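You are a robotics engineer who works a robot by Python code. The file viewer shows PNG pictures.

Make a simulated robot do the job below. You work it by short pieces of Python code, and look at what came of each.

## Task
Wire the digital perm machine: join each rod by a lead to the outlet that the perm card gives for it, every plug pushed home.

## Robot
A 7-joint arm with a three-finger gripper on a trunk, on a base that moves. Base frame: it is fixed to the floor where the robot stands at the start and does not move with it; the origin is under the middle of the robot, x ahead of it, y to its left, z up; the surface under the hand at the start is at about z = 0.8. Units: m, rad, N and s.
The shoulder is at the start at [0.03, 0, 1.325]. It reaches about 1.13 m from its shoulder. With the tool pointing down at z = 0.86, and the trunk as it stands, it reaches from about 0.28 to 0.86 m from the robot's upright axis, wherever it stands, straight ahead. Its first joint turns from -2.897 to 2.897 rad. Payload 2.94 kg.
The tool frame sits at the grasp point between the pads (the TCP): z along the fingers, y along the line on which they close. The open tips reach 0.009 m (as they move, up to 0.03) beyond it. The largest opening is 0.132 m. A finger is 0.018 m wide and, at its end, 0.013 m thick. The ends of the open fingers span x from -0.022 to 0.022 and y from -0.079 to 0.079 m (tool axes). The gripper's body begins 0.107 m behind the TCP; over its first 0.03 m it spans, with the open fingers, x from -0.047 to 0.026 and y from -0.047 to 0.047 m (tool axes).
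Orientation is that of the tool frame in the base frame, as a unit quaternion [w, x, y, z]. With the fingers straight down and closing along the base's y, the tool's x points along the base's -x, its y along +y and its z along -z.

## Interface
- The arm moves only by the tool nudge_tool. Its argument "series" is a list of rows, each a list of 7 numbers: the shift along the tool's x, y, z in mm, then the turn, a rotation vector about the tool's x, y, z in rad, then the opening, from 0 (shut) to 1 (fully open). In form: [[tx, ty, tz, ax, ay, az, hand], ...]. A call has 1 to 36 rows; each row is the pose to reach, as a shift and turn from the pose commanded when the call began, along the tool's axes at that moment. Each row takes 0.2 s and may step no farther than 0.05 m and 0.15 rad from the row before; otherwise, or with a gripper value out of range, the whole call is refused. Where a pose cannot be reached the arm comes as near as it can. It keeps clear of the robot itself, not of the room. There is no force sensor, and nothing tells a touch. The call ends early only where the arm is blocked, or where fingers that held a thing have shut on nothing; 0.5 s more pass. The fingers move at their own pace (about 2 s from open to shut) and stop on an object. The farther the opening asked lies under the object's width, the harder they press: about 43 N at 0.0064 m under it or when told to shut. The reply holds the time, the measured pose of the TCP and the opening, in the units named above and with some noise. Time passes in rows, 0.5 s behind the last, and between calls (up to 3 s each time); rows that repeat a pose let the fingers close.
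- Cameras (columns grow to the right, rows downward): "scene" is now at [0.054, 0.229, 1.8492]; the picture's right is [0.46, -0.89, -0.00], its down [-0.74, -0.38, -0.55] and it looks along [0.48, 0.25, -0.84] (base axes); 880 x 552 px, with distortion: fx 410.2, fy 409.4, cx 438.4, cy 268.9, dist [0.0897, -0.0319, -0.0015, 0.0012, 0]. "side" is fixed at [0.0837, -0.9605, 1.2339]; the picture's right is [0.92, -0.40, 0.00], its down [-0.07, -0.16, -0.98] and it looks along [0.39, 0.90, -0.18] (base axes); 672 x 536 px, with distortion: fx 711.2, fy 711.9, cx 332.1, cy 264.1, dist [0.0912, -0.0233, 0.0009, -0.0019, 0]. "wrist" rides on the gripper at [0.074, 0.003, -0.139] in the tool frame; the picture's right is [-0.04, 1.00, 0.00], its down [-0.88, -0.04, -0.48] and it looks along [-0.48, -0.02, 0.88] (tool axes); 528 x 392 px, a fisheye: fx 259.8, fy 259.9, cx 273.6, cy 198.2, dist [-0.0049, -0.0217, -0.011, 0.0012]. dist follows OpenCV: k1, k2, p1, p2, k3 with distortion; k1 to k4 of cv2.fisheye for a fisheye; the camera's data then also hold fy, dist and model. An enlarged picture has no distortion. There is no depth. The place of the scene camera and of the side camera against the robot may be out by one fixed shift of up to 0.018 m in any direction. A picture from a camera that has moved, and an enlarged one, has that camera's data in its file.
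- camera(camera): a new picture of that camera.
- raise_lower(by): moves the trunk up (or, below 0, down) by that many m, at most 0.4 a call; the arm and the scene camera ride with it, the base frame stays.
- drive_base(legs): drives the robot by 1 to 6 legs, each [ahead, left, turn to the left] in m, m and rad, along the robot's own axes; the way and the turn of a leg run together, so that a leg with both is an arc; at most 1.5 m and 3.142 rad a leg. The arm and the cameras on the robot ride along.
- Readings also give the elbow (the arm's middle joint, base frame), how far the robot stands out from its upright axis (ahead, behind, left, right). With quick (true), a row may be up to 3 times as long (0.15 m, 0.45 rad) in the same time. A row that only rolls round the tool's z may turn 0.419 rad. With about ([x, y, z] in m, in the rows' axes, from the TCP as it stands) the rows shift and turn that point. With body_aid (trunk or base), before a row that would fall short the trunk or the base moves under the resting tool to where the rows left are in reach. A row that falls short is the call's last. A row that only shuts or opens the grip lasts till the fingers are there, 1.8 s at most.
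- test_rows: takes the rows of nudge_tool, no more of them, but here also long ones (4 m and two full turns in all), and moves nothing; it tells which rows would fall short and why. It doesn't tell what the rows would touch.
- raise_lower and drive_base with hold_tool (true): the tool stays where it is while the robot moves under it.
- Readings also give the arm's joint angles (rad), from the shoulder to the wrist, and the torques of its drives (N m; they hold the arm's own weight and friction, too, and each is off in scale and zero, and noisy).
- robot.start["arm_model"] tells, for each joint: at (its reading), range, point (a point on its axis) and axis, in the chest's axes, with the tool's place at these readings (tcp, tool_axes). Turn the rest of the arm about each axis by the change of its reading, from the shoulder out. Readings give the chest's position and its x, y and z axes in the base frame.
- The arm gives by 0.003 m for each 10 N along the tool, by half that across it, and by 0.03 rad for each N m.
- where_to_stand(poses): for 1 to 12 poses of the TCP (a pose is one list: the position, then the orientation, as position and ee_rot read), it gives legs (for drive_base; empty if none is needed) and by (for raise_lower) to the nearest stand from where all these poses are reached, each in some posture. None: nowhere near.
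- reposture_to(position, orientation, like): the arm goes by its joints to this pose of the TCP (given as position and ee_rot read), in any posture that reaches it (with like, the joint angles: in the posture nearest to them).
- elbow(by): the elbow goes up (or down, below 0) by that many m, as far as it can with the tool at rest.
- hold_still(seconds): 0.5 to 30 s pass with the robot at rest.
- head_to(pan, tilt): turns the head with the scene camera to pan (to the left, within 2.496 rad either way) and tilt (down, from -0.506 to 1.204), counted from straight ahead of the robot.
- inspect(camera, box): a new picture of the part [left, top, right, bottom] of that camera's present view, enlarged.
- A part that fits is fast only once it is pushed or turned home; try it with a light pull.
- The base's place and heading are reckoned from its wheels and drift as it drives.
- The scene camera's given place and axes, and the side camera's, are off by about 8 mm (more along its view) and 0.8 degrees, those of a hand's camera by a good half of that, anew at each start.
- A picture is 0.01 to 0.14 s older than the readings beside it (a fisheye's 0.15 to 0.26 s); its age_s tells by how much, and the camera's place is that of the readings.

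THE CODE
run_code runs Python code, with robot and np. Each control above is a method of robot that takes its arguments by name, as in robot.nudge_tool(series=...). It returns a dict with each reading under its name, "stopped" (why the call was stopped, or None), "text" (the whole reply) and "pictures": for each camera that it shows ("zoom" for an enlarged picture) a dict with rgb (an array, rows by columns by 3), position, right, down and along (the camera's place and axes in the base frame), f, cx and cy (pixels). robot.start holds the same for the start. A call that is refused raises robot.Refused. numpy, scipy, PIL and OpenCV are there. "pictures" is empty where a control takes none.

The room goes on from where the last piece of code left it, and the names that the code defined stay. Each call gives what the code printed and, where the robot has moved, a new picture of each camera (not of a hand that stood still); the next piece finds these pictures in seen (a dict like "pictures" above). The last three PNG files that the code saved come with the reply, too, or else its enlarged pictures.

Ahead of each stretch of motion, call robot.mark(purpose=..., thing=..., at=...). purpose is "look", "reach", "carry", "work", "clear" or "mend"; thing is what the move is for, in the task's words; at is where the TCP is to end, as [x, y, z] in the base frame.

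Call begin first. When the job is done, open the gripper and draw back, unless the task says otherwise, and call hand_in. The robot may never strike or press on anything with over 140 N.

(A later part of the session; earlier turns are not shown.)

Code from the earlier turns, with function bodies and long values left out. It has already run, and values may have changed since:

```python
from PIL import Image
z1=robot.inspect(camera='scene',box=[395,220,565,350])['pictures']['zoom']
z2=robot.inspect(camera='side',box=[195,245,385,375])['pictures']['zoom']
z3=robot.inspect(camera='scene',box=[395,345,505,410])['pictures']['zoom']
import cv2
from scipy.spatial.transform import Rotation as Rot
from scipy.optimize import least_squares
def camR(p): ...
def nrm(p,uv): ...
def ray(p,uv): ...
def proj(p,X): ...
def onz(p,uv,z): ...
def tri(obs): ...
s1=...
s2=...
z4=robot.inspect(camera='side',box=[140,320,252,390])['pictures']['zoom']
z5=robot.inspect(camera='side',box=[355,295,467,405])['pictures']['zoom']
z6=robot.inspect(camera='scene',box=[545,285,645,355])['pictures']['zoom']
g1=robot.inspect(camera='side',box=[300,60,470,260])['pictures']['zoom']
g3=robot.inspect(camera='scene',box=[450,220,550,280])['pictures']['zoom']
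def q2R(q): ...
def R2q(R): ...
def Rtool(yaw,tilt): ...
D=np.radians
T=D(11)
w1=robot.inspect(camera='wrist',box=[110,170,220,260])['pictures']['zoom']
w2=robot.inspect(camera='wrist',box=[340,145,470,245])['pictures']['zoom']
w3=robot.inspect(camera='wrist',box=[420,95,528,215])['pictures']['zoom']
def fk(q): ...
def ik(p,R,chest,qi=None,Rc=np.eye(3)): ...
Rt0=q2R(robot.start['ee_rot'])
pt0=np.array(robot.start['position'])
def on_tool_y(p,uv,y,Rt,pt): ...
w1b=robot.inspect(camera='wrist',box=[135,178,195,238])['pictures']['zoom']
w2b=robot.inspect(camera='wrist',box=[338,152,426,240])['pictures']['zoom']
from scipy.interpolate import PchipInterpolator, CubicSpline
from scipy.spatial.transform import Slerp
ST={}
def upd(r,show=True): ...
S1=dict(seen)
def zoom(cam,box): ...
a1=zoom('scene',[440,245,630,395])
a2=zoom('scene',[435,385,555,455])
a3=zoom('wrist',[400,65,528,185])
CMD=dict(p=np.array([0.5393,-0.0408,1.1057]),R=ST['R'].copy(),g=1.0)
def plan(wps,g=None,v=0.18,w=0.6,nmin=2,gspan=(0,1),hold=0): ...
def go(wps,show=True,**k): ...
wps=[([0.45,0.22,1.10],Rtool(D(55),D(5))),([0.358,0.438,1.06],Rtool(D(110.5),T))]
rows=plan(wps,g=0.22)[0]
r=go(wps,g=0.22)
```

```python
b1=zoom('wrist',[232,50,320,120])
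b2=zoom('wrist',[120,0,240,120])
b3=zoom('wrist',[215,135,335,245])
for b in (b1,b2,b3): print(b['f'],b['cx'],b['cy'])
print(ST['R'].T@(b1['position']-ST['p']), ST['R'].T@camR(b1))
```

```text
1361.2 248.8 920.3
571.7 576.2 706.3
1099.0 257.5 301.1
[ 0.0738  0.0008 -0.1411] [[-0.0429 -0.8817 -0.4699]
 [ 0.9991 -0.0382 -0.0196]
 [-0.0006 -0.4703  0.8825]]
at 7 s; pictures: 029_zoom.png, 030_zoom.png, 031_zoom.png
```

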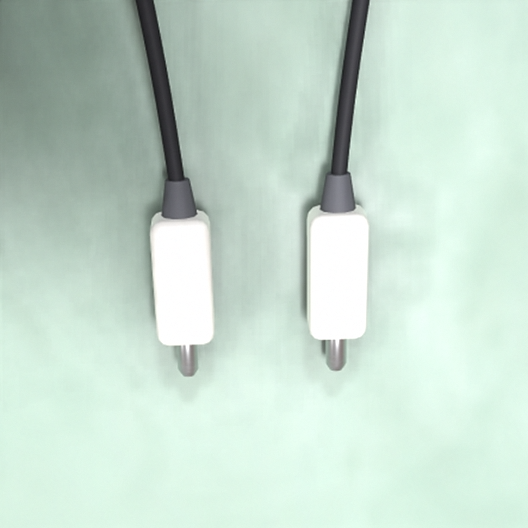

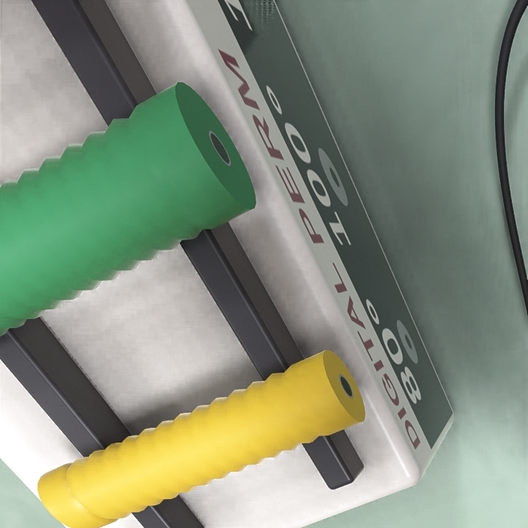

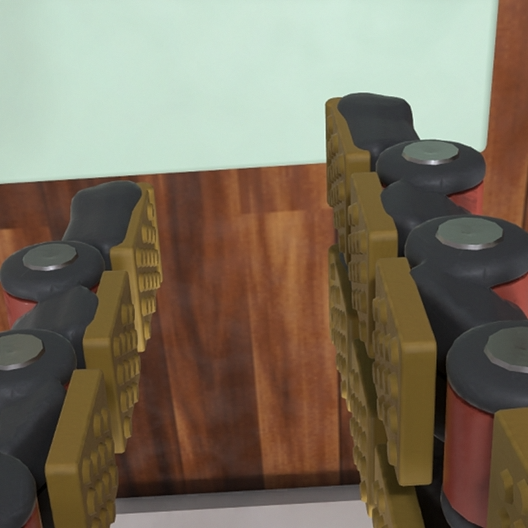

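```python
b4=zoom('side',[110,130,240,245])
b5=zoom('side',[210,258,322,348])
```

```text
at 7 s; pictures: 032_zoom.png, 033_zoom.png
```

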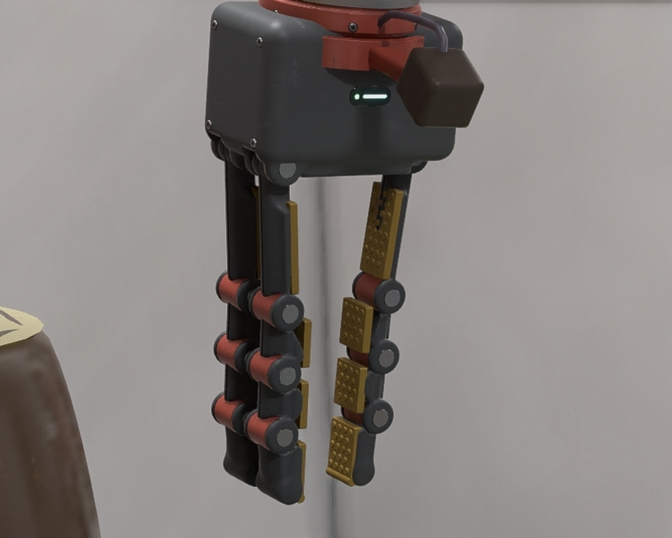

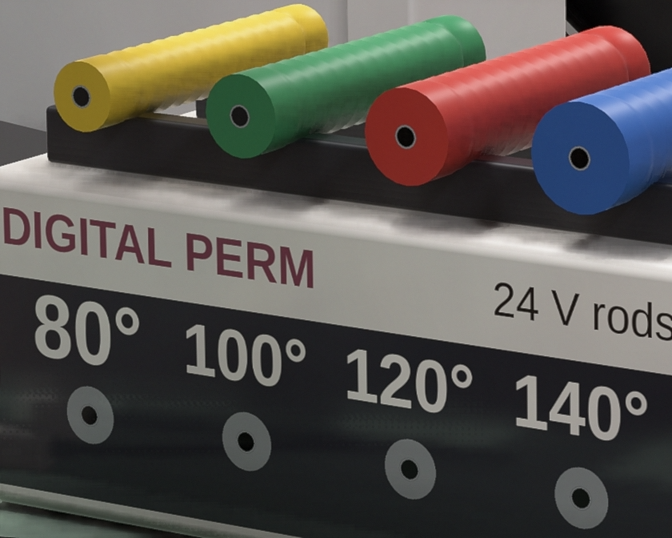

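```python
print(onz(b1,(189,375),.81),onz(b1,(176.5,181),.81),onz(b1,(336,370),.81),onz(b1,(339,175),.81))
print(tri([(b2,(347,386)),(a3,(428,367))]),tri([(b2,(219,148)),(a3,(350,413))]),tri([(b2,(408,341)),(a3,(303,378))]),tri([(b2,(333,176)),(a3,(253,410))]))
print(tri([(b1,(176.5,181)),(a3,(315,315))]),tri([(b1,(339,175)),(a3,(320,276))]))
robot.mark(purpose='reach',thing='first plug of the front lead',at=[0.356,0.437,0.93])
r=upd(robot.raise_lower(by=-0.13)); CMD['p']=CMD['p']+[0,0,-0.13]
c1=zoom('wrist',[222,50,342,170])
c2=zoom('wrist',[60,0,230,150])
c3=zoom('side',[120,250,250,370])
```

```text
[0.3644 0.4584 0.81  ] [0.3807 0.4149 0.81  ] [0.3275 0.4449 0.81  ] [0.3432 0.4012 0.81  ]
(array([0.453 , 0.4093, 0.9389]), [np.float64(0.0032784450515939505), np.float64(0.0032784450515938404)]) (array([0.4925, 0.3548, 0.9418]), [np.float64(0.0041853624051470546), np.float64(0.004185362405146948)]) (array([0.4538, 0.4085, 0.826 ]), [np.float64(0.00401586151843458), np.float64(0.004015861518434669)]) (array([0.4924, 0.3541, 0.8301]), [np.float64(0.005482900265789064), np.float64(0.005482900265789217)])
(array([0.3778, 0.4174, 0.794 ]), [np.float64(0.0025114514343062234), np.float64(0.00251145143430614)]) (array([0.3382, 0.4035, 0.7919]), [np.float64(0.002754237209494927), np.float64(0.002754237209494943)])
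t 9.1 p [0.3545 0.4376 0.9303] q [-0.053, 0.818, -0.567, -0.079] w 0.0283 stopped None 
  j [-0.674, -0.045, 0.833, 1.902, 0.454, 0.429, -1.67] 
  tq [-0.73, -20.21, -19.38, -7.59, 0.16, 0.24, 0.15] chest [0.0355, 0.1429, 1.1974]
at 9 s; pictures: scene, wrist, side, 035_zoom.png, 036_zoom.png, 037_zoom.png
```

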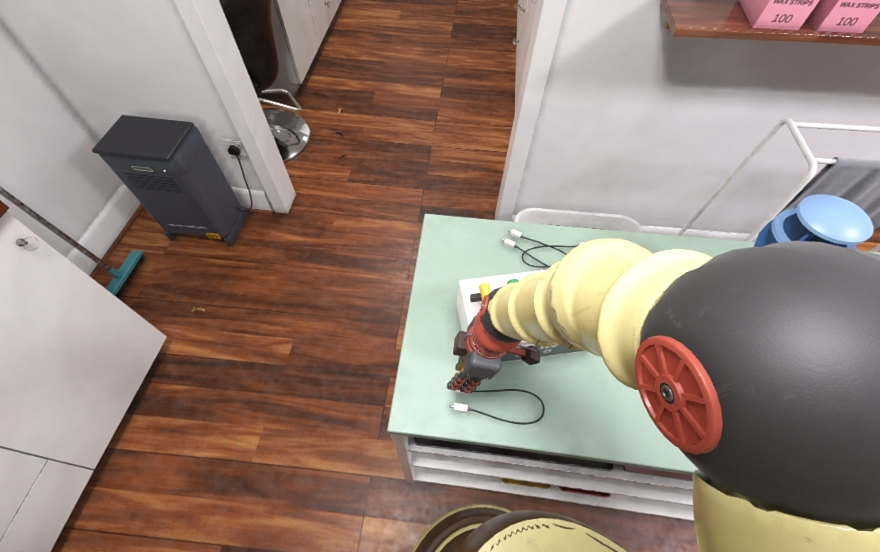

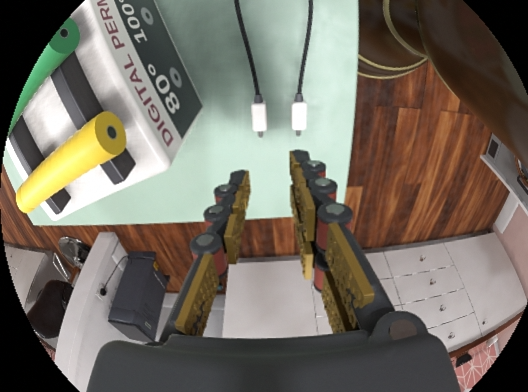

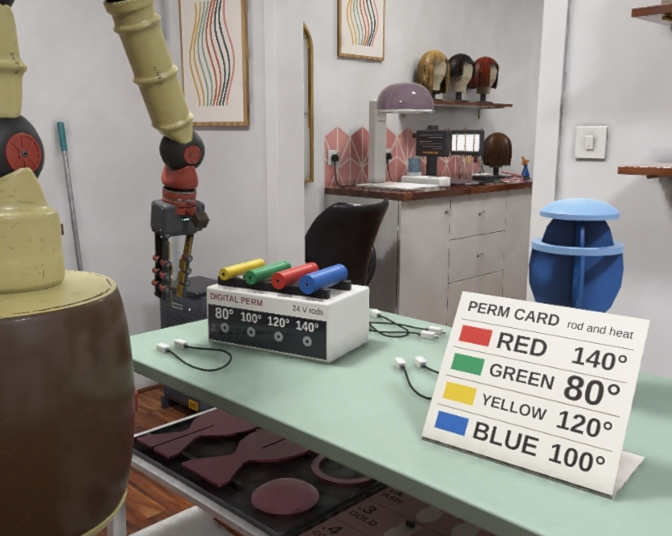

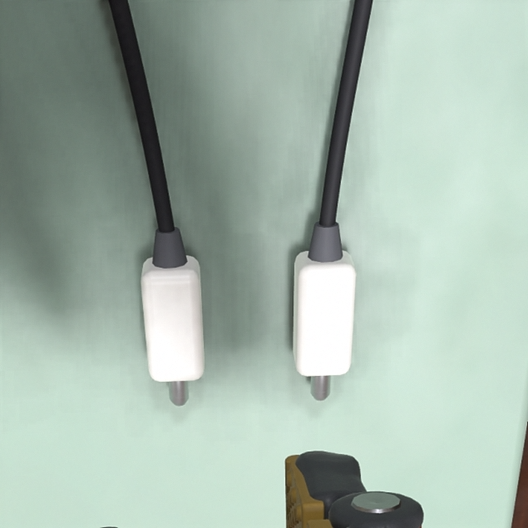

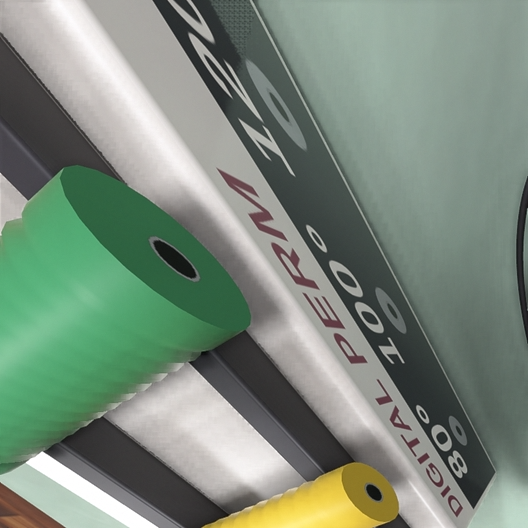

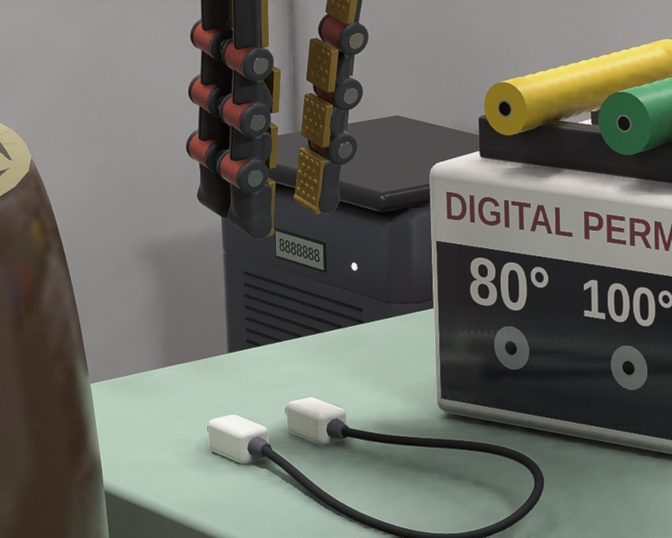

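```python
tn=np.array([0.0738,0.0028,-0.1392])
Rn=Rot.from_matrix([Rt0.T@camR(w1),a3['Rt'].T@camR(a3),b1['Rt'].T@camR(b1),c1['Rt'].T@camR(c1)]).mean().as_matrix(); print(Rn)
for z in (z1,z3,z6,g3): z['cam']='scene'
for z in (z2,z4,z5,g1): z['cam']='side'
for z in (w1,w2,w3,w1b,w2b): z['cam']='wrist'; z['tcp']=pt0; z['Rt']=Rt0
STN=[w3,a3,b1,c1]
SOCK=dict(o80=(0,0),o100=(1,0),o120=(2,0),o140=(3,0),Y=(0,1),G=(1,1),R=(2,1),B=(3,1))
OBS=[]
def add(p,st,sig=1.0,**k):
    for a,b in k.items(): OBS.append((p,st,a,np.array(b,float),sig))
add(z1,0,**s1); add(z2,0,**s2)
add(z3,0,A1t=(236,214),A2t=(216,334),A1p=(93,196),A2p=(70,314))
add(z4,0,1.5,A1t=(280,216),A2t=(175,241))
add(z1,0,C1t=(433,77),C2t=(407,113),D1t=(625,112),D2t=(638,154),D1p=(685,106),D2p=(698,149),B1t=(846,367),B2t=(816,404))
add(z6,0,B1t=(309,172),B2t=(254,245))
add(z5,0,1.5,C1t=(185,101),D1t=(407,168),D2t=(370,190),D1p=(509,183),D2p=(473,204),B1t=(401,347),B2t=(298,354))
add(w3,0,1.2,o80=(399,370),o100=(350,401),o120=(306,427),o140=(264,451),G=(462,408),R=(396,442),B=(338,473))
add(a1,1,Y=(278,429),G=(377.5,414),R=(477.5,400),B=(576,385.5),o80=(259,489),o100=(351,475),o120=(441.5,461),o140=(532,447.5),C1t=(372,66),C2t=(350,100),D1t=(547,99),D2t=(561,139),D1p=(601,93),D2p=(617,133),B1t=(763,338),B2t=(739,376))
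add(a2,1,A1t=(240,189),A2t=(228,312),A1p=(101,170),A2p=(85,292))
add(a3,1,1.2,Y=(428,367),G=(350,413),R=(283,455),B=(223,490),o80=(303,378),o100=(253,411),o120=(207,443),o140=(164,471),A1t=(315,315),A2t=(320,276))
add(b1,2,A1t=(176.5,181),A2t=(339,175),A1p=(189,376),A2p=(336,371))
add(b2,2,Y=(347,386),G=(219,148),o80=(408,341),o100=(333,176))
add(b5,2,Y=(81,96.5),G=(240,116),R=(405.5,136.5),B=(579.5,158),o80=(89.5,415),o100=(246,441.5),o120=(410,469),o140=(581,498))
add(c1,3,A1t=(167,231),A2t=(327,227),A1p=(179.5,405),A2p=(320,400))
add(c2,3,1.5,Y=(374,492),G=(176,259),o80=(457.5,431),o100=(391,311),o120=(278,108))
add(c3,3,Y=(505,108),G=(624,123),o80=(511,348),o100=(629,368),A1t=(344,431),A2t=(265,450))
# finger features: name F_<x mm>_<l lip / t top>_<o open / n narrow>
def addf(p,st,sig,L):
    for key,uv in L: OBS.append((p,st,key,np.array(uv,float),sig))
addf(w1b,0,3,[((0,1,'l','o'),(334,107)),((0,-1,'l','o'),(381,281)),((0,1,'t','o'),(209,250)),((0,-1,'t','o'),(271,430))])
addf(w2b,0,2.5,[((1,1,'l','o'),(182,79)),((1,-1,'l','o'),(163,211)),((-1,1,'l','o'),(153,262)),((-1,-1,'l','o'),(139,375)),((1,1,'t','o'),(273,155)),((1,-1,'t','o'),(251,296)),((-1,1,'t','o'),(235,359)),((-1,-1,'t','o'),(215,476))])
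addf(b3,2,2,[((0,1,'l','n'),(153,188)),((0,-1,'l','n'),(160,287)),((1,1,'l','n'),(327,98)),((0,1,'t','n'),(133,248)),((0,-1,'t','n'),(143,352)),((1,1,'t','n'),(348,153))])
addf(b4,2,2,[((0,1,'l','n'),(351,486)),((0,-1,'l','n'),(326,475)),((1,1,'l','n'),(304,502))])
addf(c3,3,2,[((0,1,'l','n'),(318,214)),((0,-1,'l','n'),(295,205)),((1,1,'l','n'),(274,236))])
addf(g1,0,2,[((1,1,'l','o'),(239,467)),((1,-1,'l','o'),(274,465)),((-1,1,'l','o'),(286,464)),((-1,-1,'l','o'),(319,462))])
rv=lambda v: cv2.Rodrigues(np.array(v,float))[0]
PAR=dict(wr=np.zeros(6),sc=np.zeros(6),sd=np.zeros(6),dr=np.zeros(3),M=np.array([.45,.41,.83,D(36.7),.065,.11,0]),F=np.array([0.009,0.029,0.027,0.009,0.0,0.0]))
def sockpos(P,k):
    M=P['M']; u=np.array([np.sin(M[3]),-np.cos(M[3]),0]); n=np.array([np.cos(M[3]),np.sin(M[3]),0]); i,j=SOCK[k]
    return M[:3]+u*i*M[4]+j*(np.array([0,0,M[5]])+n*M[6])
def drift(P,st,p,R):
    if st==0:
        Rd=rv([0,0,P['dr'][2]]); return Rd@p+[P['dr'][0],P['dr'][1],0],Rd@R
    return p,R
def toolpose(P,st):
    s=STN[st]; d=P['s%d'%st]; return drift(P,st,s['tcp']+d[:3],rv(d[3:])@s['Rt'])
def campose(P,p,st):
    if p['cam']=='wrist':
        t,R=toolpose(P,st); return t+R@(tn+P['wr'][:3]),R@rv(P['wr'][3:])@Rn
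    if p['cam']=='side': return p['position']+P['sd'][:3],rv(P['sd'][3:])@camR(p)
    d=P.get('c%d'%st,np.zeros(6)); return drift(P,st,p['position']+P['sc'][:3]+d[:3],rv(P['sc'][3:]+d[3:])@camR(p))
def point(P,k,st):
    if isinstance(k,tuple):
        f,s,lt,on=k; F=P['F']; w=0.132 if on=='o' else 0.0283
        X=np.array([f*0.013+s*F[3],(1 if f else -1)*(w/2+(F[4] if lt=='l' else F[5])),(F[0] if on=='o' else F[1])-(F[2] if lt=='t' else 0)])
        t,R=toolpose(P,st); return t+R@X
    return sockpos(P,k) if k in SOCK else P[k]
def BA(verbose=True):
    for i in range(len(STN)): PAR.setdefault('s%d'%i,np.zeros(6))
    for p,st,k,uv,s in OBS:
        if p['cam']=='scene': PAR.setdefault('c%d'%st,np.zeros(6))
        if not isinstance(k,tuple) and k not in SOCK: PAR.setdefault(k,onz(p,uv,0.8))
    ks=list(PAR); ix=np.cumsum([0]+[len(PAR[k]) for k in ks])
    un=lambda x:{k:x[ix[i]:ix[i+1]] for i,k in enumerate(ks)}
    def f(x,rep=False):
        P=un(x); res=[]; cache={}
        for p,st,k,uv,s in OBS:
            key=(p['cam'],st)
            if key not in cache: cache[key]=campose(P,p,st)
            t,R=cache[key]; c=R.T@(point(P,k,st)-t); e=np.array([c[0]/c[2]*p['f']+p['cx'],c[1]/c[2]*p['f']+p['cy']])-uv; res.append(e/s)
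            if rep and np.linalg.norm(e/s)>1.8: print(p['cam'],st,k,e)
        w=lambda a,b:np.array([a]*3+[b]*3)
        res+=[P['wr']/w(.004,.008),P['sc']/w(.012,.014),P['sd']/w(.014,.014),P['dr']/[.003,.003,.005],[(P['F'][0]-0.009)/0.0005,P['F'][4]/0.0007,P['F'][5]/0.0007]]
        for i,s in enumerate(STN):
            d=P['s%d'%i]; res.append(d/w(.0009,.0025)); R=rv(d[3:])@s['Rt']
            res.append((s['tcp']+d[:3]+R@tn-s['position'])/.0009); res.append(cv2.Rodrigues(R@Rn@camR(s).T)[0].ravel()/.0025)
        for k in ks:
            if k[0]=='c' and k[1:].isdigit(): res.append(P[k]/w(.001,.0015))
        zs=np.array([P[k][2] for k in ks if k[0] in 'ABCD' and len(k)==3]); res.append((zs-zs.mean())/0.0005)
        return np.concatenate(res)
    s=least_squares(f,np.concatenate([PAR[k] for k in ks]),x_scale=0.001,loss='soft_l1'); PAR.update(un(s.x)); f(s.x,True)
    sd=un(np.sqrt(np.diag(np.linalg.pinv(s.jac.T@s.jac))))
    if verbose:
        print('cost',s.cost,len(s.fun))
        for k in ks: print(k,PAR[k],'+-',np.round(sd[k]*1000,1))
BA()
```

```text
[[-0.0426 -0.8795 -0.4741]
 [ 0.9991 -0.0376 -0.0201]
 [-0.0002 -0.4745  0.8803]]
wrist 0 (0, 1, 't', 'o') [-0.3105 -5.9755]
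wrist 2 (0, -1, 'l', 'n') [ 2.1712 -5.9611]
side 3 (0, -1, 'l', 'n') [-1.7865 -4.3977]
cost 51.006199532734456 366
wr [ 0.0046  0.0011 -0.0009 -0.013  -0.0035  0.0048] +- [0.4 0.4 0.6 1.9 2.  1.7]
sc [-0.0024 -0.0192 -0.0027 -0.005  -0.0165  0.0081] +- [3.  3.9 2.9 3.3 2.9 3.3]
sd [ 0.0078  0.0023 -0.0067 -0.0041  0.0002 -0.002 ] +- [5.  4.1 1.9 1.3 1.3 3.2]
dr [-0.0012  0.0003 -0.0002] +- [1.4 1.7 2. ]
M [ 0.4489  0.4033  0.8399  0.6437  0.0648  0.1097 -0.0001] +- [0.7 0.8 1.1 3.2 0.2 0.4 0.3]
F [0.009  0.0298 0.0239 0.009  0.0004 0.0017] +- [0.5 0.7 0.4 0.1 0.2 0.2]
s0 [ 0.0007 -0.0005 -0.0001  0.0006 -0.0008 -0.0014] +- [0.9 0.8 0.6 1.5 2.  1.7]
s1 [-0.     -0.0002 -0.0005 -0.0024  0.0001  0.    ] +- [0.6 0.8 0.7 2.  1.7 1.5]
s2 [ 0.0006  0.0008  0.0002 -0.0017  0.0004  0.001 ] +- [0.7 0.7 0.6 2.  1.7 1.7]
s3 [ 0.0012 -0.0008  0.0017  0.0013  0.0004  0.0012] +- [0.7 0.6 0.7 1.6 1.7 1.6]
c0 [ 0.0001 -0.0001 -0.0002 -0.0001 -0.0001  0.0006] +- [0.9 1.  0.9 1.3 1.2 1.5]
A1t [0.3743 0.4113 0.808 ] +- [0.7 0.8 1.3]
A2t [0.3367 0.3978 0.808 ] +- [0.7 0.8 1.3]
A1p [0.358  0.4554 0.8078] +- [0.7 0.9 1.3]
A2p [0.3206 0.4422 0.8076] +- [0.8 0.9 1.4]
C1t [0.8366 0.4716 0.8081] +- [2.2 1.8 1.4]
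C2t [0.7963 0.4745 0.8079] +- [2.1 1.7 1.4]
D1t [0.8746 0.3307 0.808 ] +- [2.2 1.8 1.4]
D2t [0.8425 0.308  0.8079] +- [2.1 1.7 1.4]
D1p [0.9024 0.2927 0.8078] +- [2.3 1.9 1.4]
D2p [0.8697 0.2697 0.808 ] +- [2.1 1.8 1.4]
B1t [0.7439 0.1179 0.8079] +- [1.5 1.6 1.3]
B2t [0.7054 0.1265 0.808 ] +- [1.4 1.5 1.3]
c1 [-0.0001  0.0001  0.0001  0.0001 -0.0001 -0.0005] +- [0.9 0.9 0.9 1.3 1.2 1.5]
at 9 s; pictures: none, as the robot has not moved
```

```python
from scipy.spatial import ConvexHull
from scipy.ndimage import map_coordinates, gaussian_filter
def fixed(p,st=None,pose=None):
    q=dict(p)
    if pose is not None: t,R=pose
    elif st is not None: t,R=campose(PAR,p,st)
    elif p['cam']=='wrist': t,R=wcam(*tool_meas(p))
    else: t,R=campose(PAR,p,99)
    q.update(position=t,right=R[:,0],down=R[:,1],along=R[:,2]); return q
def wcam(t,R): return t+R@(tn+PAR['wr'][:3]),R@rv(PAR['wr'][3:])@Rn
def tool_meas(p):
    R=Rot.from_matrix([p['Rt'],camR(p)@Rn.T]).mean().as_matrix(); return (p['tcp']+p['position']-R@tn)/2,R
gs=np.arange(150)+.5; SP=np.stack([np.cos(np.pi*(1+5**.5)*gs)*np.sqrt(1-(1-2*gs/150)**2),np.sin(np.pi*(1+5**.5)*gs)*np.sqrt(1-(1-2*gs/150)**2),1-2*gs/150],1)
an=np.linspace(0,2*np.pi,36,endpoint=False); RING=np.stack([0*an,np.cos(an),np.sin(an)],1)
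DIM=dict(L=0.030,W=0.016,H=0.016,r=0.0025,pl=0.009,pr=0.00235,bl=0.008,b0=0.0047,b1=0.003)
# plug frame: origin at middle of the body's front face, x along the pin, z up
def parts(d=DIM):
    r=d['r']; C=np.array([[x,y*(d['W']/2-r),z*(d['H']/2-r)] for x in(-r,-d['L']+r) for y in(-1,1) for z in(-1,1)])
    return [(C[:,None]+SP[None]*r).reshape(-1,3),np.r_[RING*d['pr'],SP*d['pr']+[d['pl']-d['pr'],0,0]],np.r_[RING*d['b0']+[-d['L'],0,0],RING*d['b1']+[-d['L']-d['bl'],0,0]]]
def overlay(p,poses,name=None,scale=2,crop=True,pts=None,m=40):
    im=cv2.resize(np.ascontiguousarray(p['rgb']).astype(np.uint8),None,fx=scale,fy=scale,interpolation=cv2.INTER_CUBIC); al=[]
    for t,R in poses:
        for X in parts():
            uv=(proj(p,X@R.T+t)+.5)*scale-.5; h=uv[ConvexHull(uv).vertices]; al.append(h); cv2.polylines(im,[np.round(h*16).astype(np.int32)],True,(255,0,0),1,cv2.LINE_AA,4)
    for X in (pts or []):
        uv=(proj(p,X)+.5)*scale-.5; al.append(uv); cv2.polylines(im,[np.round(uv*16).astype(np.int32)],True,(0,255,255),1,cv2.LINE_AA,4)
    if crop:
        a=np.concatenate(al); lo=np.maximum(a.min(0)-m,0).astype(int); hi=(a.max(0)+m).astype(int); im=im[lo[1]:hi[1],lo[0]:hi[0]]
    if name: Image.fromarray(im).save(name)
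    return im
def montage(ims,name):
    h=max(i.shape[0] for i in ims); Image.fromarray(np.concatenate([np.pad(i,((0,h-i.shape[0]),(0,6),(0,0))) for i in ims],1)).save(name)
def flatpose(tip,tail):
    d=tip-tail; yaw=np.arctan2(d[1],d[0]); R=rv([0,0,yaw]); mid=(tip+tail)/2
    return mid+R[:,0]*(DIM['L']+DIM['bl']-DIM['pl'])/2,R
A1=flatpose(PAR['A1p'],PAR['A1t']); A2=flatpose(PAR['A2p'],PAR['A2t']); D2=flatpose(PAR['D2p'],PAR['D2t'])
montage([overlay(fixed(b1,2),[A1],scale=3),overlay(fixed(c1,3),[A1],scale=3),overlay(fixed(a2,1),[A1],scale=4)],'o1.png')
montage([overlay(fixed(z4,0),[A1],scale=5),overlay(fixed(z5,0),[D2],scale=5)],'o2.png')
```

```text
at 9 s; pictures: o1.png, o2.png
```

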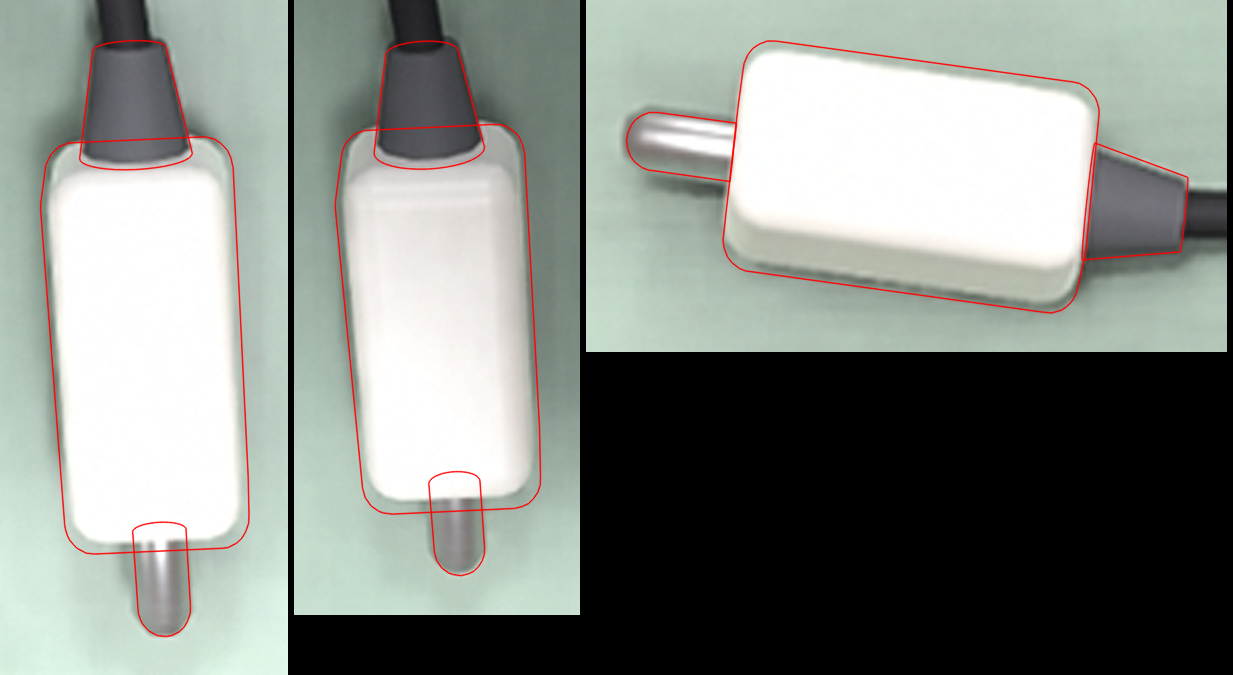

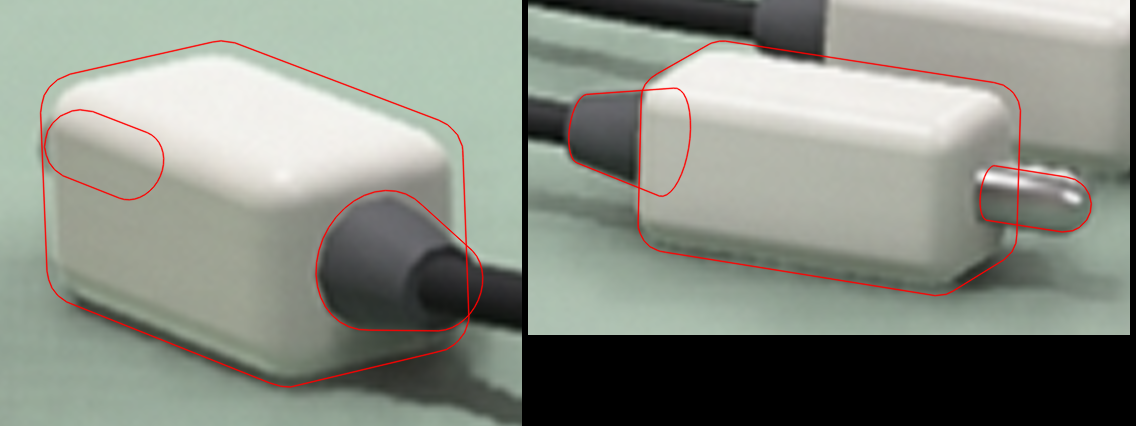

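```python
DIM.update(W=0.015,H=0.015,r=0.0027,b0=0.0045,b1=0.0028,pr=0.0023)
T=D(7); ZT=0.0298; ZA=0.808; AHEAD=0.0231
def grasp_pose(plug,tilt=None,low=0.0032):
    tilt=T if tilt is None else tilt
    t,Rp=plug; yaw=np.arctan2(Rp[1,0],Rp[0,0]); R=Rtool(yaw,tilt); f=np.array([np.cos(yaw),np.sin(yaw),0])
    tip=t-f*AHEAD-[0,0,low]; return tip-R[:,2]*ZT,R
def resync(p,wt=0.6):
    t,R=tool_meas(p); print('meas-cmd mm',(t-CMD['p'])*1000,'mrad',Rot.from_matrix(R@CMD['R'].T).as_rotvec()*1000)
    CMD['p']=CMD['p']+wt*(t-CMD['p']); CMD['R']=rv(wt*Rot.from_matrix(R@CMD['R'].T).as_rotvec())@CMD['R']
t,R=toolpose(PAR,3); print(t-CMD['p'],Rot.from_matrix(R@CMD['R'].T).as_rotvec()); CMD.update(p=t,R=R)
gp,gR=grasp_pose(A1); print(gp)
robot.mark(purpose='reach',thing='first plug of the front lead',at=[float(x) for x in gp])
r=go([(gp+[0,0,0.024],gR)],v=0.1)
d1=zoom('wrist',[222,130,332,230]); resync(d1,0)
d2=zoom('side',[125,290,237,380])
montage([overlay(fixed(d1),[A1],scale=2,m=200)],'o1.png'); Image.fromarray(d2['rgb']).save('o2.png')
```

```text
[-0.0023 -0.0012  0.002 ] [-0.001   0.0026  0.0022]
[0.3704 0.4219 0.8343]
t 10.6 p [0.3709 0.4209 0.8564] q [-0.036, 0.82, -0.569, -0.048] w 0.0283 stopped None 
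  j [-0.667, 0.103, 0.904, 1.822, 0.401, 0.291, -1.644] 
  tq [-0.59, -22.6, -19.59, -6.09, 0.04, 0.02, 0.13] chest [0.0359, 0.1433, 1.1974]
  rows 5 err mm [ 0.5343 -1.0137 -1.8701] rot mrad [-0.4931 -4.8954  2.9916]
meas-cmd mm [ 0.463  -0.636  -1.8436] mrad [-0.6629 -4.2832  1.4583]
at 11 s; pictures: scene, wrist, side, o1.png, o2.png
```

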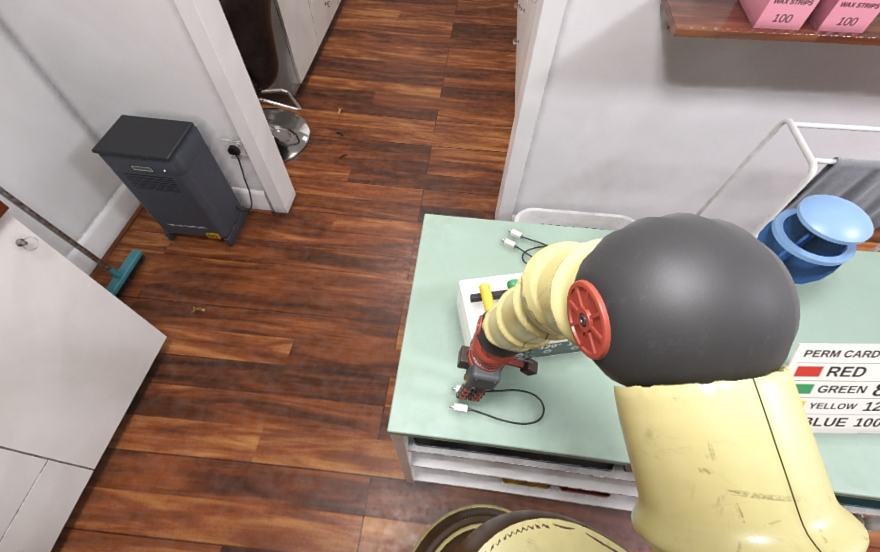

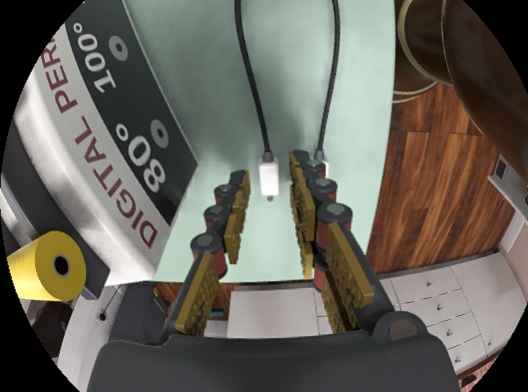

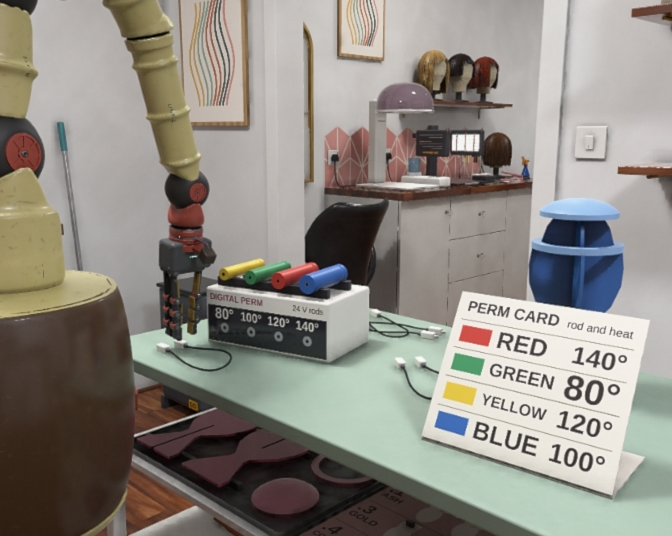

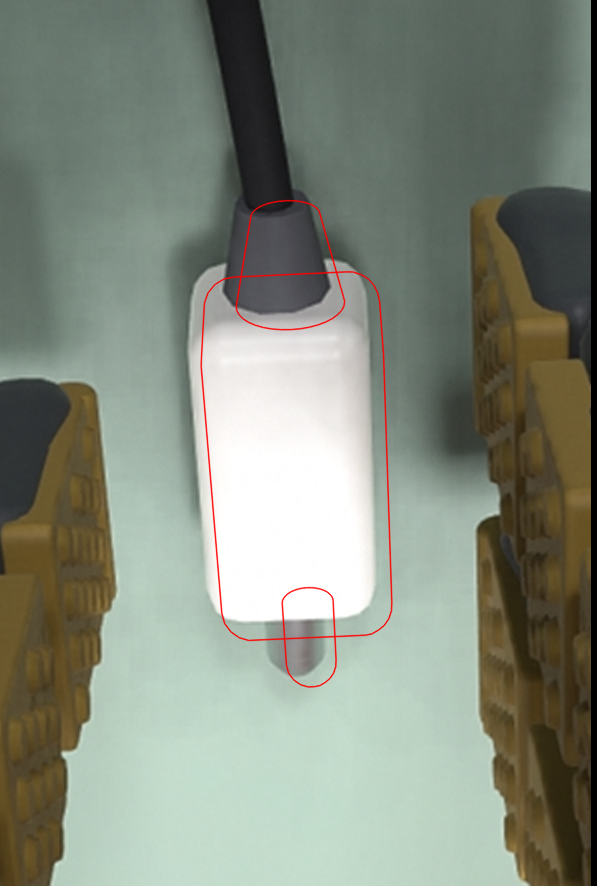

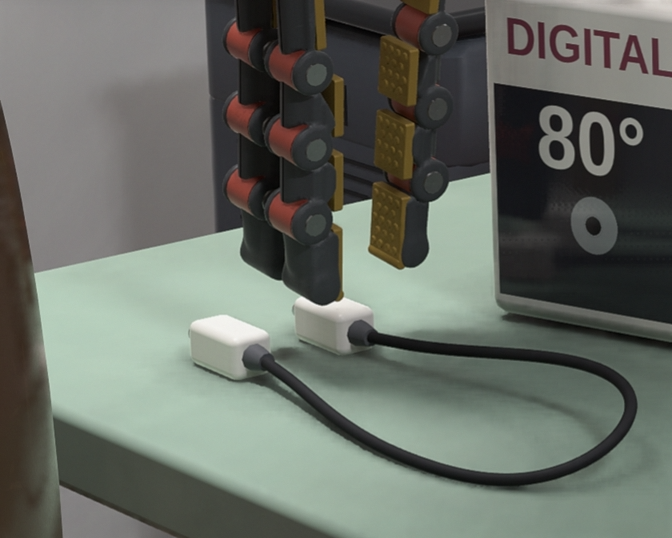

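```python
def zoom_at(cam,X,half):
    base=ST['r']['pictures'].get(cam) if ST['r']['pictures'] else None
    if base is None: base=robot.camera(camera=cam)['pictures'][cam]
    b=dict(base,cam=cam,tcp=ST['p'],Rt=ST['R']); uv=proj(fixed(b),X)[0]; H,W=b['rgb'].shape[:2]; hy=half*H/W if cam!='wrist' else half
    return zoom(cam,[max(0,uv[0]-half),max(0,uv[1]-hy),min(W,uv[0]+half),min(H,uv[1]+hy)])
def MF():
    M=PAR['M']; return np.array([np.sin(M[3]),-np.cos(M[3]),0]),np.array([np.cos(M[3]),np.sin(M[3]),0])
UP=np.array([0,0,1.])
def find_socket(q,k,rad=0.016,res=0.0001):
    """rectify onto the face plane, find the socket's centre by ring matching; returns pixel, picture"""
    u,n=MF(); c=sockpos(PAR,k); g=np.arange(-rad,rad+1e-9,res); A,B=np.meshgrid(g,-g)
    uv=proj(q,c+A.reshape(-1,1)*u+B.reshape(-1,1)*UP).reshape(len(g),len(g),2).astype(np.float32)
    im=cv2.remap(np.ascontiguousarray(q['rgb']),uv[...,0],uv[...,1],cv2.INTER_CUBIC,borderMode=cv2.BORDER_REPLICATE)
    L=gaussian_filter(np.log(im.astype(float).mean(2)+15),1.5); gy,gx=np.gradient(L); mg=np.hypot(gx,gy)+0.02; gx=(gx/mg).astype(np.float32); gy=(gy/mg).astype(np.float32)
    kk=np.arange(-100,101); KX,KY=np.meshgrid(kk,kk); KR=np.hypot(KX,KY)+1e-6
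    wgt=np.exp(-((KR-HR[k[0]=='o']/res)/2.0)**2/2)
    if k[0]=='o': wgt=wgt-0.7*np.exp(-((KR-HR[2]/res)/2.0)**2/2)
    S=cv2.filter2D(gx,-1,(wgt*KX/KR).astype(np.float32),borderType=cv2.BORDER_CONSTANT)+cv2.filter2D(gy,-1,(wgt*KY/KR).astype(np.float32),borderType=cv2.BORDER_CONSTANT)
    iy,ix=np.unravel_index(S.argmax(),S.shape); im=im.copy()
    for rr in ([HR[1],HR[2]] if k[0]=='o' else [HR[0]]): cv2.circle(im,(int(ix),int(iy)),int(round(rr/res)),(0,255,255),1,cv2.LINE_AA)
    return uv[iy,ix].astype(float),im
HR=[0.003,0.003,0.009]
ims=[];dz={}
for k,h in (('Y',42),('o80',36),('o100',36)):
    z=zoom_at('wrist',sockpos(PAR,k),h); uv,im=find_socket(fixed(z),k); dz[k]=(z,uv); ims.append(im)
montage(ims,'o1.png'); Image.fromarray(d1['rgb']).save('o2.png')
```

```text
at 11 s; pictures: o1.png, o2.png
```

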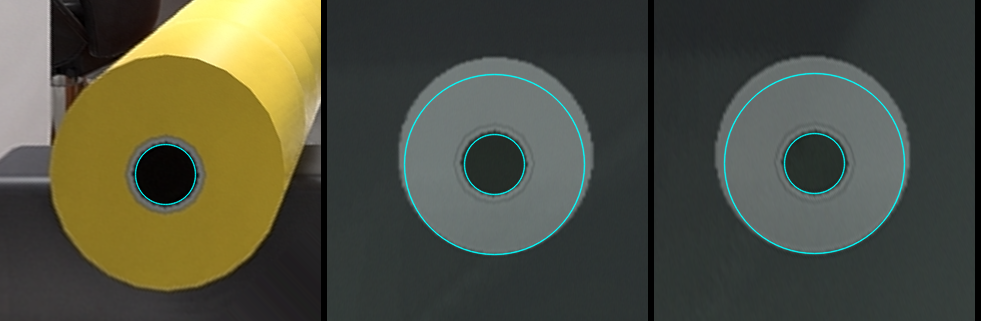

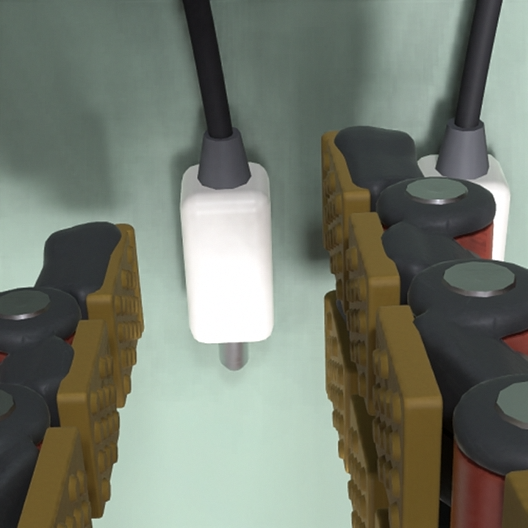

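```python
HR=[0.0031,0.0031,0.00975]
def find_socket(q,k,rad=0.018,res=0.0001,disc=1.0):
    u,n=MF(); c=sockpos(PAR,k); g=np.arange(-rad,rad+1e-9,res); A,B=np.meshgrid(g,-g)
    uv=proj(q,c+A.reshape(-1,1)*u+B.reshape(-1,1)*UP).reshape(len(g),len(g),2).astype(np.float32)
    im=cv2.remap(np.ascontiguousarray(q['rgb']),uv[...,0],uv[...,1],cv2.INTER_CUBIC,borderMode=cv2.BORDER_REPLICATE)
    L=gaussian_filter(np.log(im.astype(float).mean(2)+15),1.5); gy,gx=np.gradient(L); mg=np.hypot(gx,gy)+0.05; gx=(gx/mg).astype(np.float32); gy=(gy/mg).astype(np.float32)
    kk=np.arange(-120,121); KX,KY=np.meshgrid(kk,kk)
    def ker(r,ox=0,oy=0):
        X=KX-ox;Y=KY-oy;KR=np.hypot(X,Y)+1e-6; w=np.exp(-((KR-r/res)/1.5)**2/2); return np.array([w*X/KR,w*Y/KR])
    K=disc*ker(HR[0]); d=c-q['position']; off=-0.00035*d/(d@n); ox,oy=off@u/res,-off[2]/res
    if k[0]=='o': K=K-0.4*ker(HR[2],ox,oy)
    S=cv2.filter2D(gx,-1,K[0].astype(np.float32),borderType=cv2.BORDER_CONSTANT)+cv2.filter2D(gy,-1,K[1].astype(np.float32),borderType=cv2.BORDER_CONSTANT)
    S[np.hypot(A,B)>0.009]=-1e9
    iy,ix=np.unravel_index(S.argmax(),S.shape); im=im.copy()
    cv2.circle(im,(int(ix),int(iy)),int(round(HR[0]/res)),(0,255,255),1,cv2.LINE_AA)
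    if k[0]=='o': cv2.circle(im,(int(round(ix+ox)),int(round(iy+oy))),int(round(HR[2]/res)),(0,255,255),1,cv2.LINE_AA)
    return uv[iy,ix].astype(float),im
STN.append(d1)
for k,(z,uv) in dz.items(): add(z,4,1.5,**{k:find_socket(fixed(z),k)[0]})
add(d1,4,A1t=(221.5,133),A1p=(233.5,370),A2t=(464,123))
add(d2,4,o80=(594,226),A1t=(371,338),A2t=(266,361))
addf(d2,4,2,[((0,1,'l','n'),(401,269)),((0,-1,'l','n'),(369,254)),((1,1,'l','n'),(344,299))])
ims=[]
for i,(p,st,k,uv,s) in enumerate(OBS):
    if not isinstance(k,tuple) and k in SOCK and (p is b5 or p is b2 or p is c2 or p is c3 or p is d2):
        v,im=find_socket(fixed(p,st if st<4 else None),k); print(p['cam'],st,k,v-uv)
        if np.linalg.norm(v-uv)<3: OBS[i]=(p,st,k,v,s)
BA()
A1=flatpose(PAR['A1p'],PAR['A1t'])
t,R=toolpose(PAR,4); print(t-CMD['p'],Rot.from_matrix(R@CMD['R'].T).as_rotvec())
montage([overlay(fixed(d1,4),[A1],scale=3,m=60),overlay(fixed(d2,4),[A1],scale=5,m=60)],'o1.png')
```

```text
wrist 2 Y [-1.1195 -0.0279]
wrist 2 G [0.6477 0.0045]
wrist 2 o80 [-0.1949  0.4688]
wrist 2 o100 [0.9157 0.7908]
side 2 Y [-0.2316 -0.1861]
side 2 G [-0.863  -0.2237]
side 2 R [-0.3781 -0.0181]
side 2 B [-0.4994 -0.1425]
side 2 o80 [-0.5367 -0.1757]
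side 2 o100 [-0.4926 -0.0358]
side 2 o120 [-0.7851  0.0247]
side 2 o140 [-0.6723 -0.168 ]
wrist 3 Y [-0.3243  0.1249]
wrist 3 G [-0.6661  0.3567]
wrist 3 o80 [ 0.7479 -0.6677]
wrist 3 o100 [ 0.816  -0.3876]
wrist 3 o120 [ 0.9155 -0.8507]
side 3 Y [-0.7521  0.2848]
side 3 G [-0.6075 -0.0733]
side 3 o80 [-0.4167 -0.431 ]
side 3 o100 [-1.0074 -0.4506]
side 4 o80 [-1.0728 -0.5984]
wrist 2 (0, 1, 'l', 'n') [-0.9026 -3.7819]
wrist 2 (0, -1, 'l', 'n') [ 1.7792 -7.072 ]
side 3 (0, -1, 'l', 'n') [-1.8125 -4.0258]
wrist 4 A1p [ 1.0886 -2.4385]
wrist 4 A2t [1.1706 1.407 ]
side 4 (0, 1, 'l', 'n') [-5.0208 -0.4537]
cost 61.91647458159833 402
wr [ 0.0046  0.0014 -0.0011 -0.0122 -0.0037  0.0055] +- [0.4 0.4 0.6 1.8 1.8 1.6]
sc [-0.0032 -0.0179 -0.0019 -0.0055 -0.0169  0.0062] +- [2.9 3.8 2.8 3.2 2.7 3.2]
sd [ 0.0051  0.     -0.0061 -0.0046  0.0003 -0.0038] +- [4.6 3.8 1.8 1.2 1.3 3. ]
dr [-0.0013 -0.0002 -0.0003] +- [1.3 1.6 2. ]
M [ 0.4494  0.4035  0.839   0.642   0.0649  0.1099 -0.    ] +- [0.6 0.6 1.  2.9 0.2 0.4 0.3]
F [0.0091 0.0301 0.0242 0.009  0.0005 0.0017] +- [0.5 0.6 0.4 0.1 0.2 0.2]
s0 [ 0.0008 -0.0005 -0.0002  0.0006 -0.0007 -0.0014] +- [1.  0.8 0.6 1.5 2.  1.7]
s1 [ 0.0001 -0.0003 -0.0005 -0.003  -0.0001 -0.0002] +- [0.6 0.8 0.7 2.1 1.7 1.5]
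s2 [ 0.0008  0.0009 -0.0001 -0.002  -0.0004  0.0008] +- [0.6 0.6 0.6 1.9 1.5 1.6]
s3 [ 0.0016 -0.0007  0.001   0.0016 -0.0002  0.0014] +- [0.5 0.5 0.5 1.6 1.6 1.6]
c0 [-0.     -0.0001 -0.0001 -0.     -0.      0.0006] +- [0.9 0.9 0.9 1.3 1.2 1.5]
A1t [0.3748 0.4116 0.8067] +- [0.5 0.6 1.1]
A2t [0.3372 0.3981 0.8068] +- [0.6 0.6 1.1]
A1p [0.3586 0.4559 0.807 ] +- [0.6 0.7 1.1]
A2p [0.3211 0.4425 0.8066] +- [0.6 0.7 1.2]
C1t [0.8383 0.4711 0.8071] +- [2.  1.7 1.2]
C2t [0.7978 0.4741 0.8069] +- [1.8 1.5 1.2]
D1t [0.8761 0.3298 0.8069] +- [2.  1.6 1.2]
D2t [0.8439 0.3071 0.8068] +- [1.8 1.6 1.2]
D1p [0.9039 0.2917 0.8068] +- [2.  1.7 1.2]
D2p [0.8711 0.2687 0.8069] +- [1.9 1.7 1.2]
B1t [0.7447 0.1168 0.8069] +- [1.4 1.5 1.1]
B2t [0.7062 0.1255 0.8069] +- [1.2 1.4 1.1]
c1 [-0.     -0.      0.0001 -0.     -0.0001 -0.0006] +- [0.9 0.9 0.9 1.3 1.2 1.5]
s4 [-0.0006  0.0003  0.001  -0.0006  0.002  -0.0015] +- [0.5 0.5 0.6 1.7 1.8 1.8]
[-0.0001 -0.0007 -0.0009] [-0.0011 -0.0029  0.0015]
at 11 s; pictures: o1.png
```

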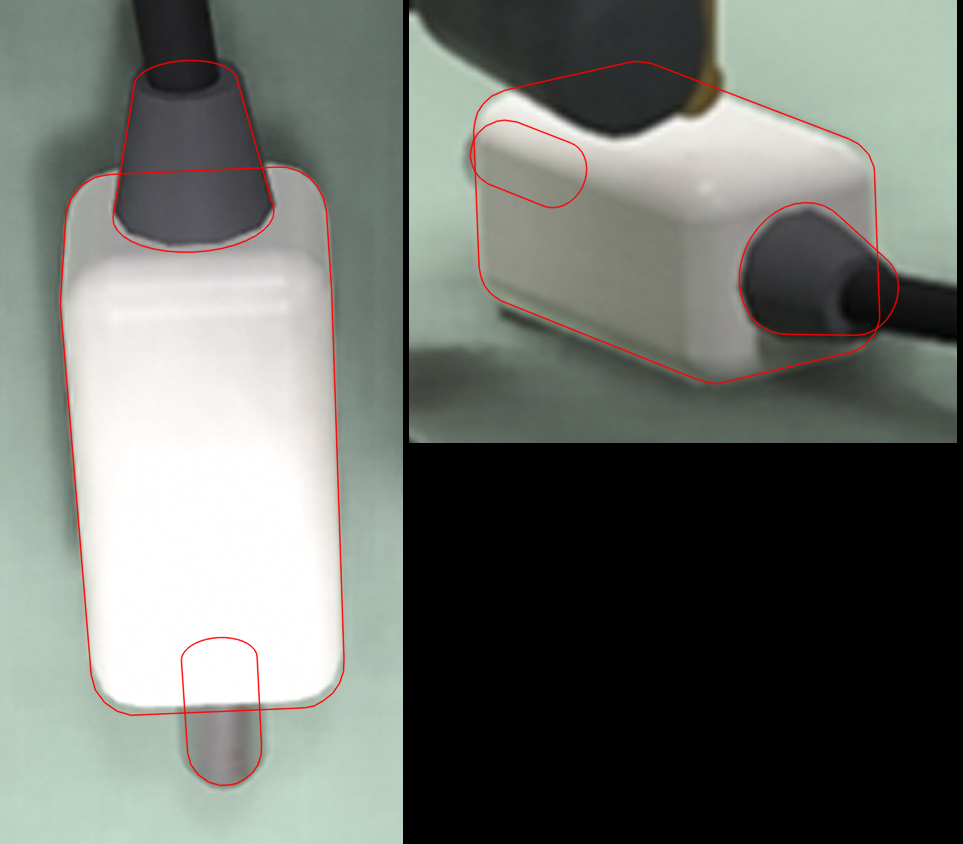

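```python
ZT=0.030; ZA=0.807; DIM['H']=0.0146
CMD.update(p=t,R=R)
gp,gR=grasp_pose(A1); print(gp)
def go_then_grip(wps,g,**k):
    rows,p,R,_=plan(wps,**k); rows=rows+[rows[-1][:6]+[g]]*2
    r=upd(robot.nudge_tool(series=rows))
    if r['stopped']: print('STOPPED',r['text']); CMD.update(p=ST['p'].copy(),R=ST['R'].copy(),g=g)
    else: CMD.update(p=p,R=R,g=g)
    print('  err mm',(ST['p']-p)*1000); return r
robot.mark(purpose='reach',thing='first plug of the front lead',at=[float(x) for x in gp])
GC=0.07
r=go_then_grip([(gp,gR)],GC,v=0.05)
PLUG0=(gR.T@(A1[0]-gp),gR.T@A1[1]); print(PLUG0)
e1=zoom('wrist',[230,150,318,238]); e2=zoom('side',[125,290,237,380])
def intool(p): return fixed(p,pose=wcam(np.zeros(3),np.eye(3)))
montage([overlay(intool(e1),[PLUG0],scale=2,crop=False)],'o1.png'); montage([overlay(fixed(e2),[A1],scale=3,m=250)],'o2.png')
```

```text
[0.3709 0.4222 0.8335]
t 13.4 p [0.3705 0.423  0.8327] q [-0.034, 0.818, -0.572, -0.052] w 0.0152 stopped None 
  j [-0.663, 0.133, 0.958, 1.766, 0.464, 0.271, -1.703] 
  tq [0.12, -24.02, -18.99, -5.63, 0.12, 0.16, 0.14] chest [0.0362, 0.1437, 1.1975]
  err mm [-0.3615  0.7983 -0.7648]
(array([-0.0233, -0.    ,  0.0296]), array([[-0.9925, -0.    , -0.1219],
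       [-0.    ,  1.    ,  0.    ],
       [ 0.1219,  0.    , -0.9925]]))
at 13 s; pictures: scene, wrist, side, o1.png, o2.png
```

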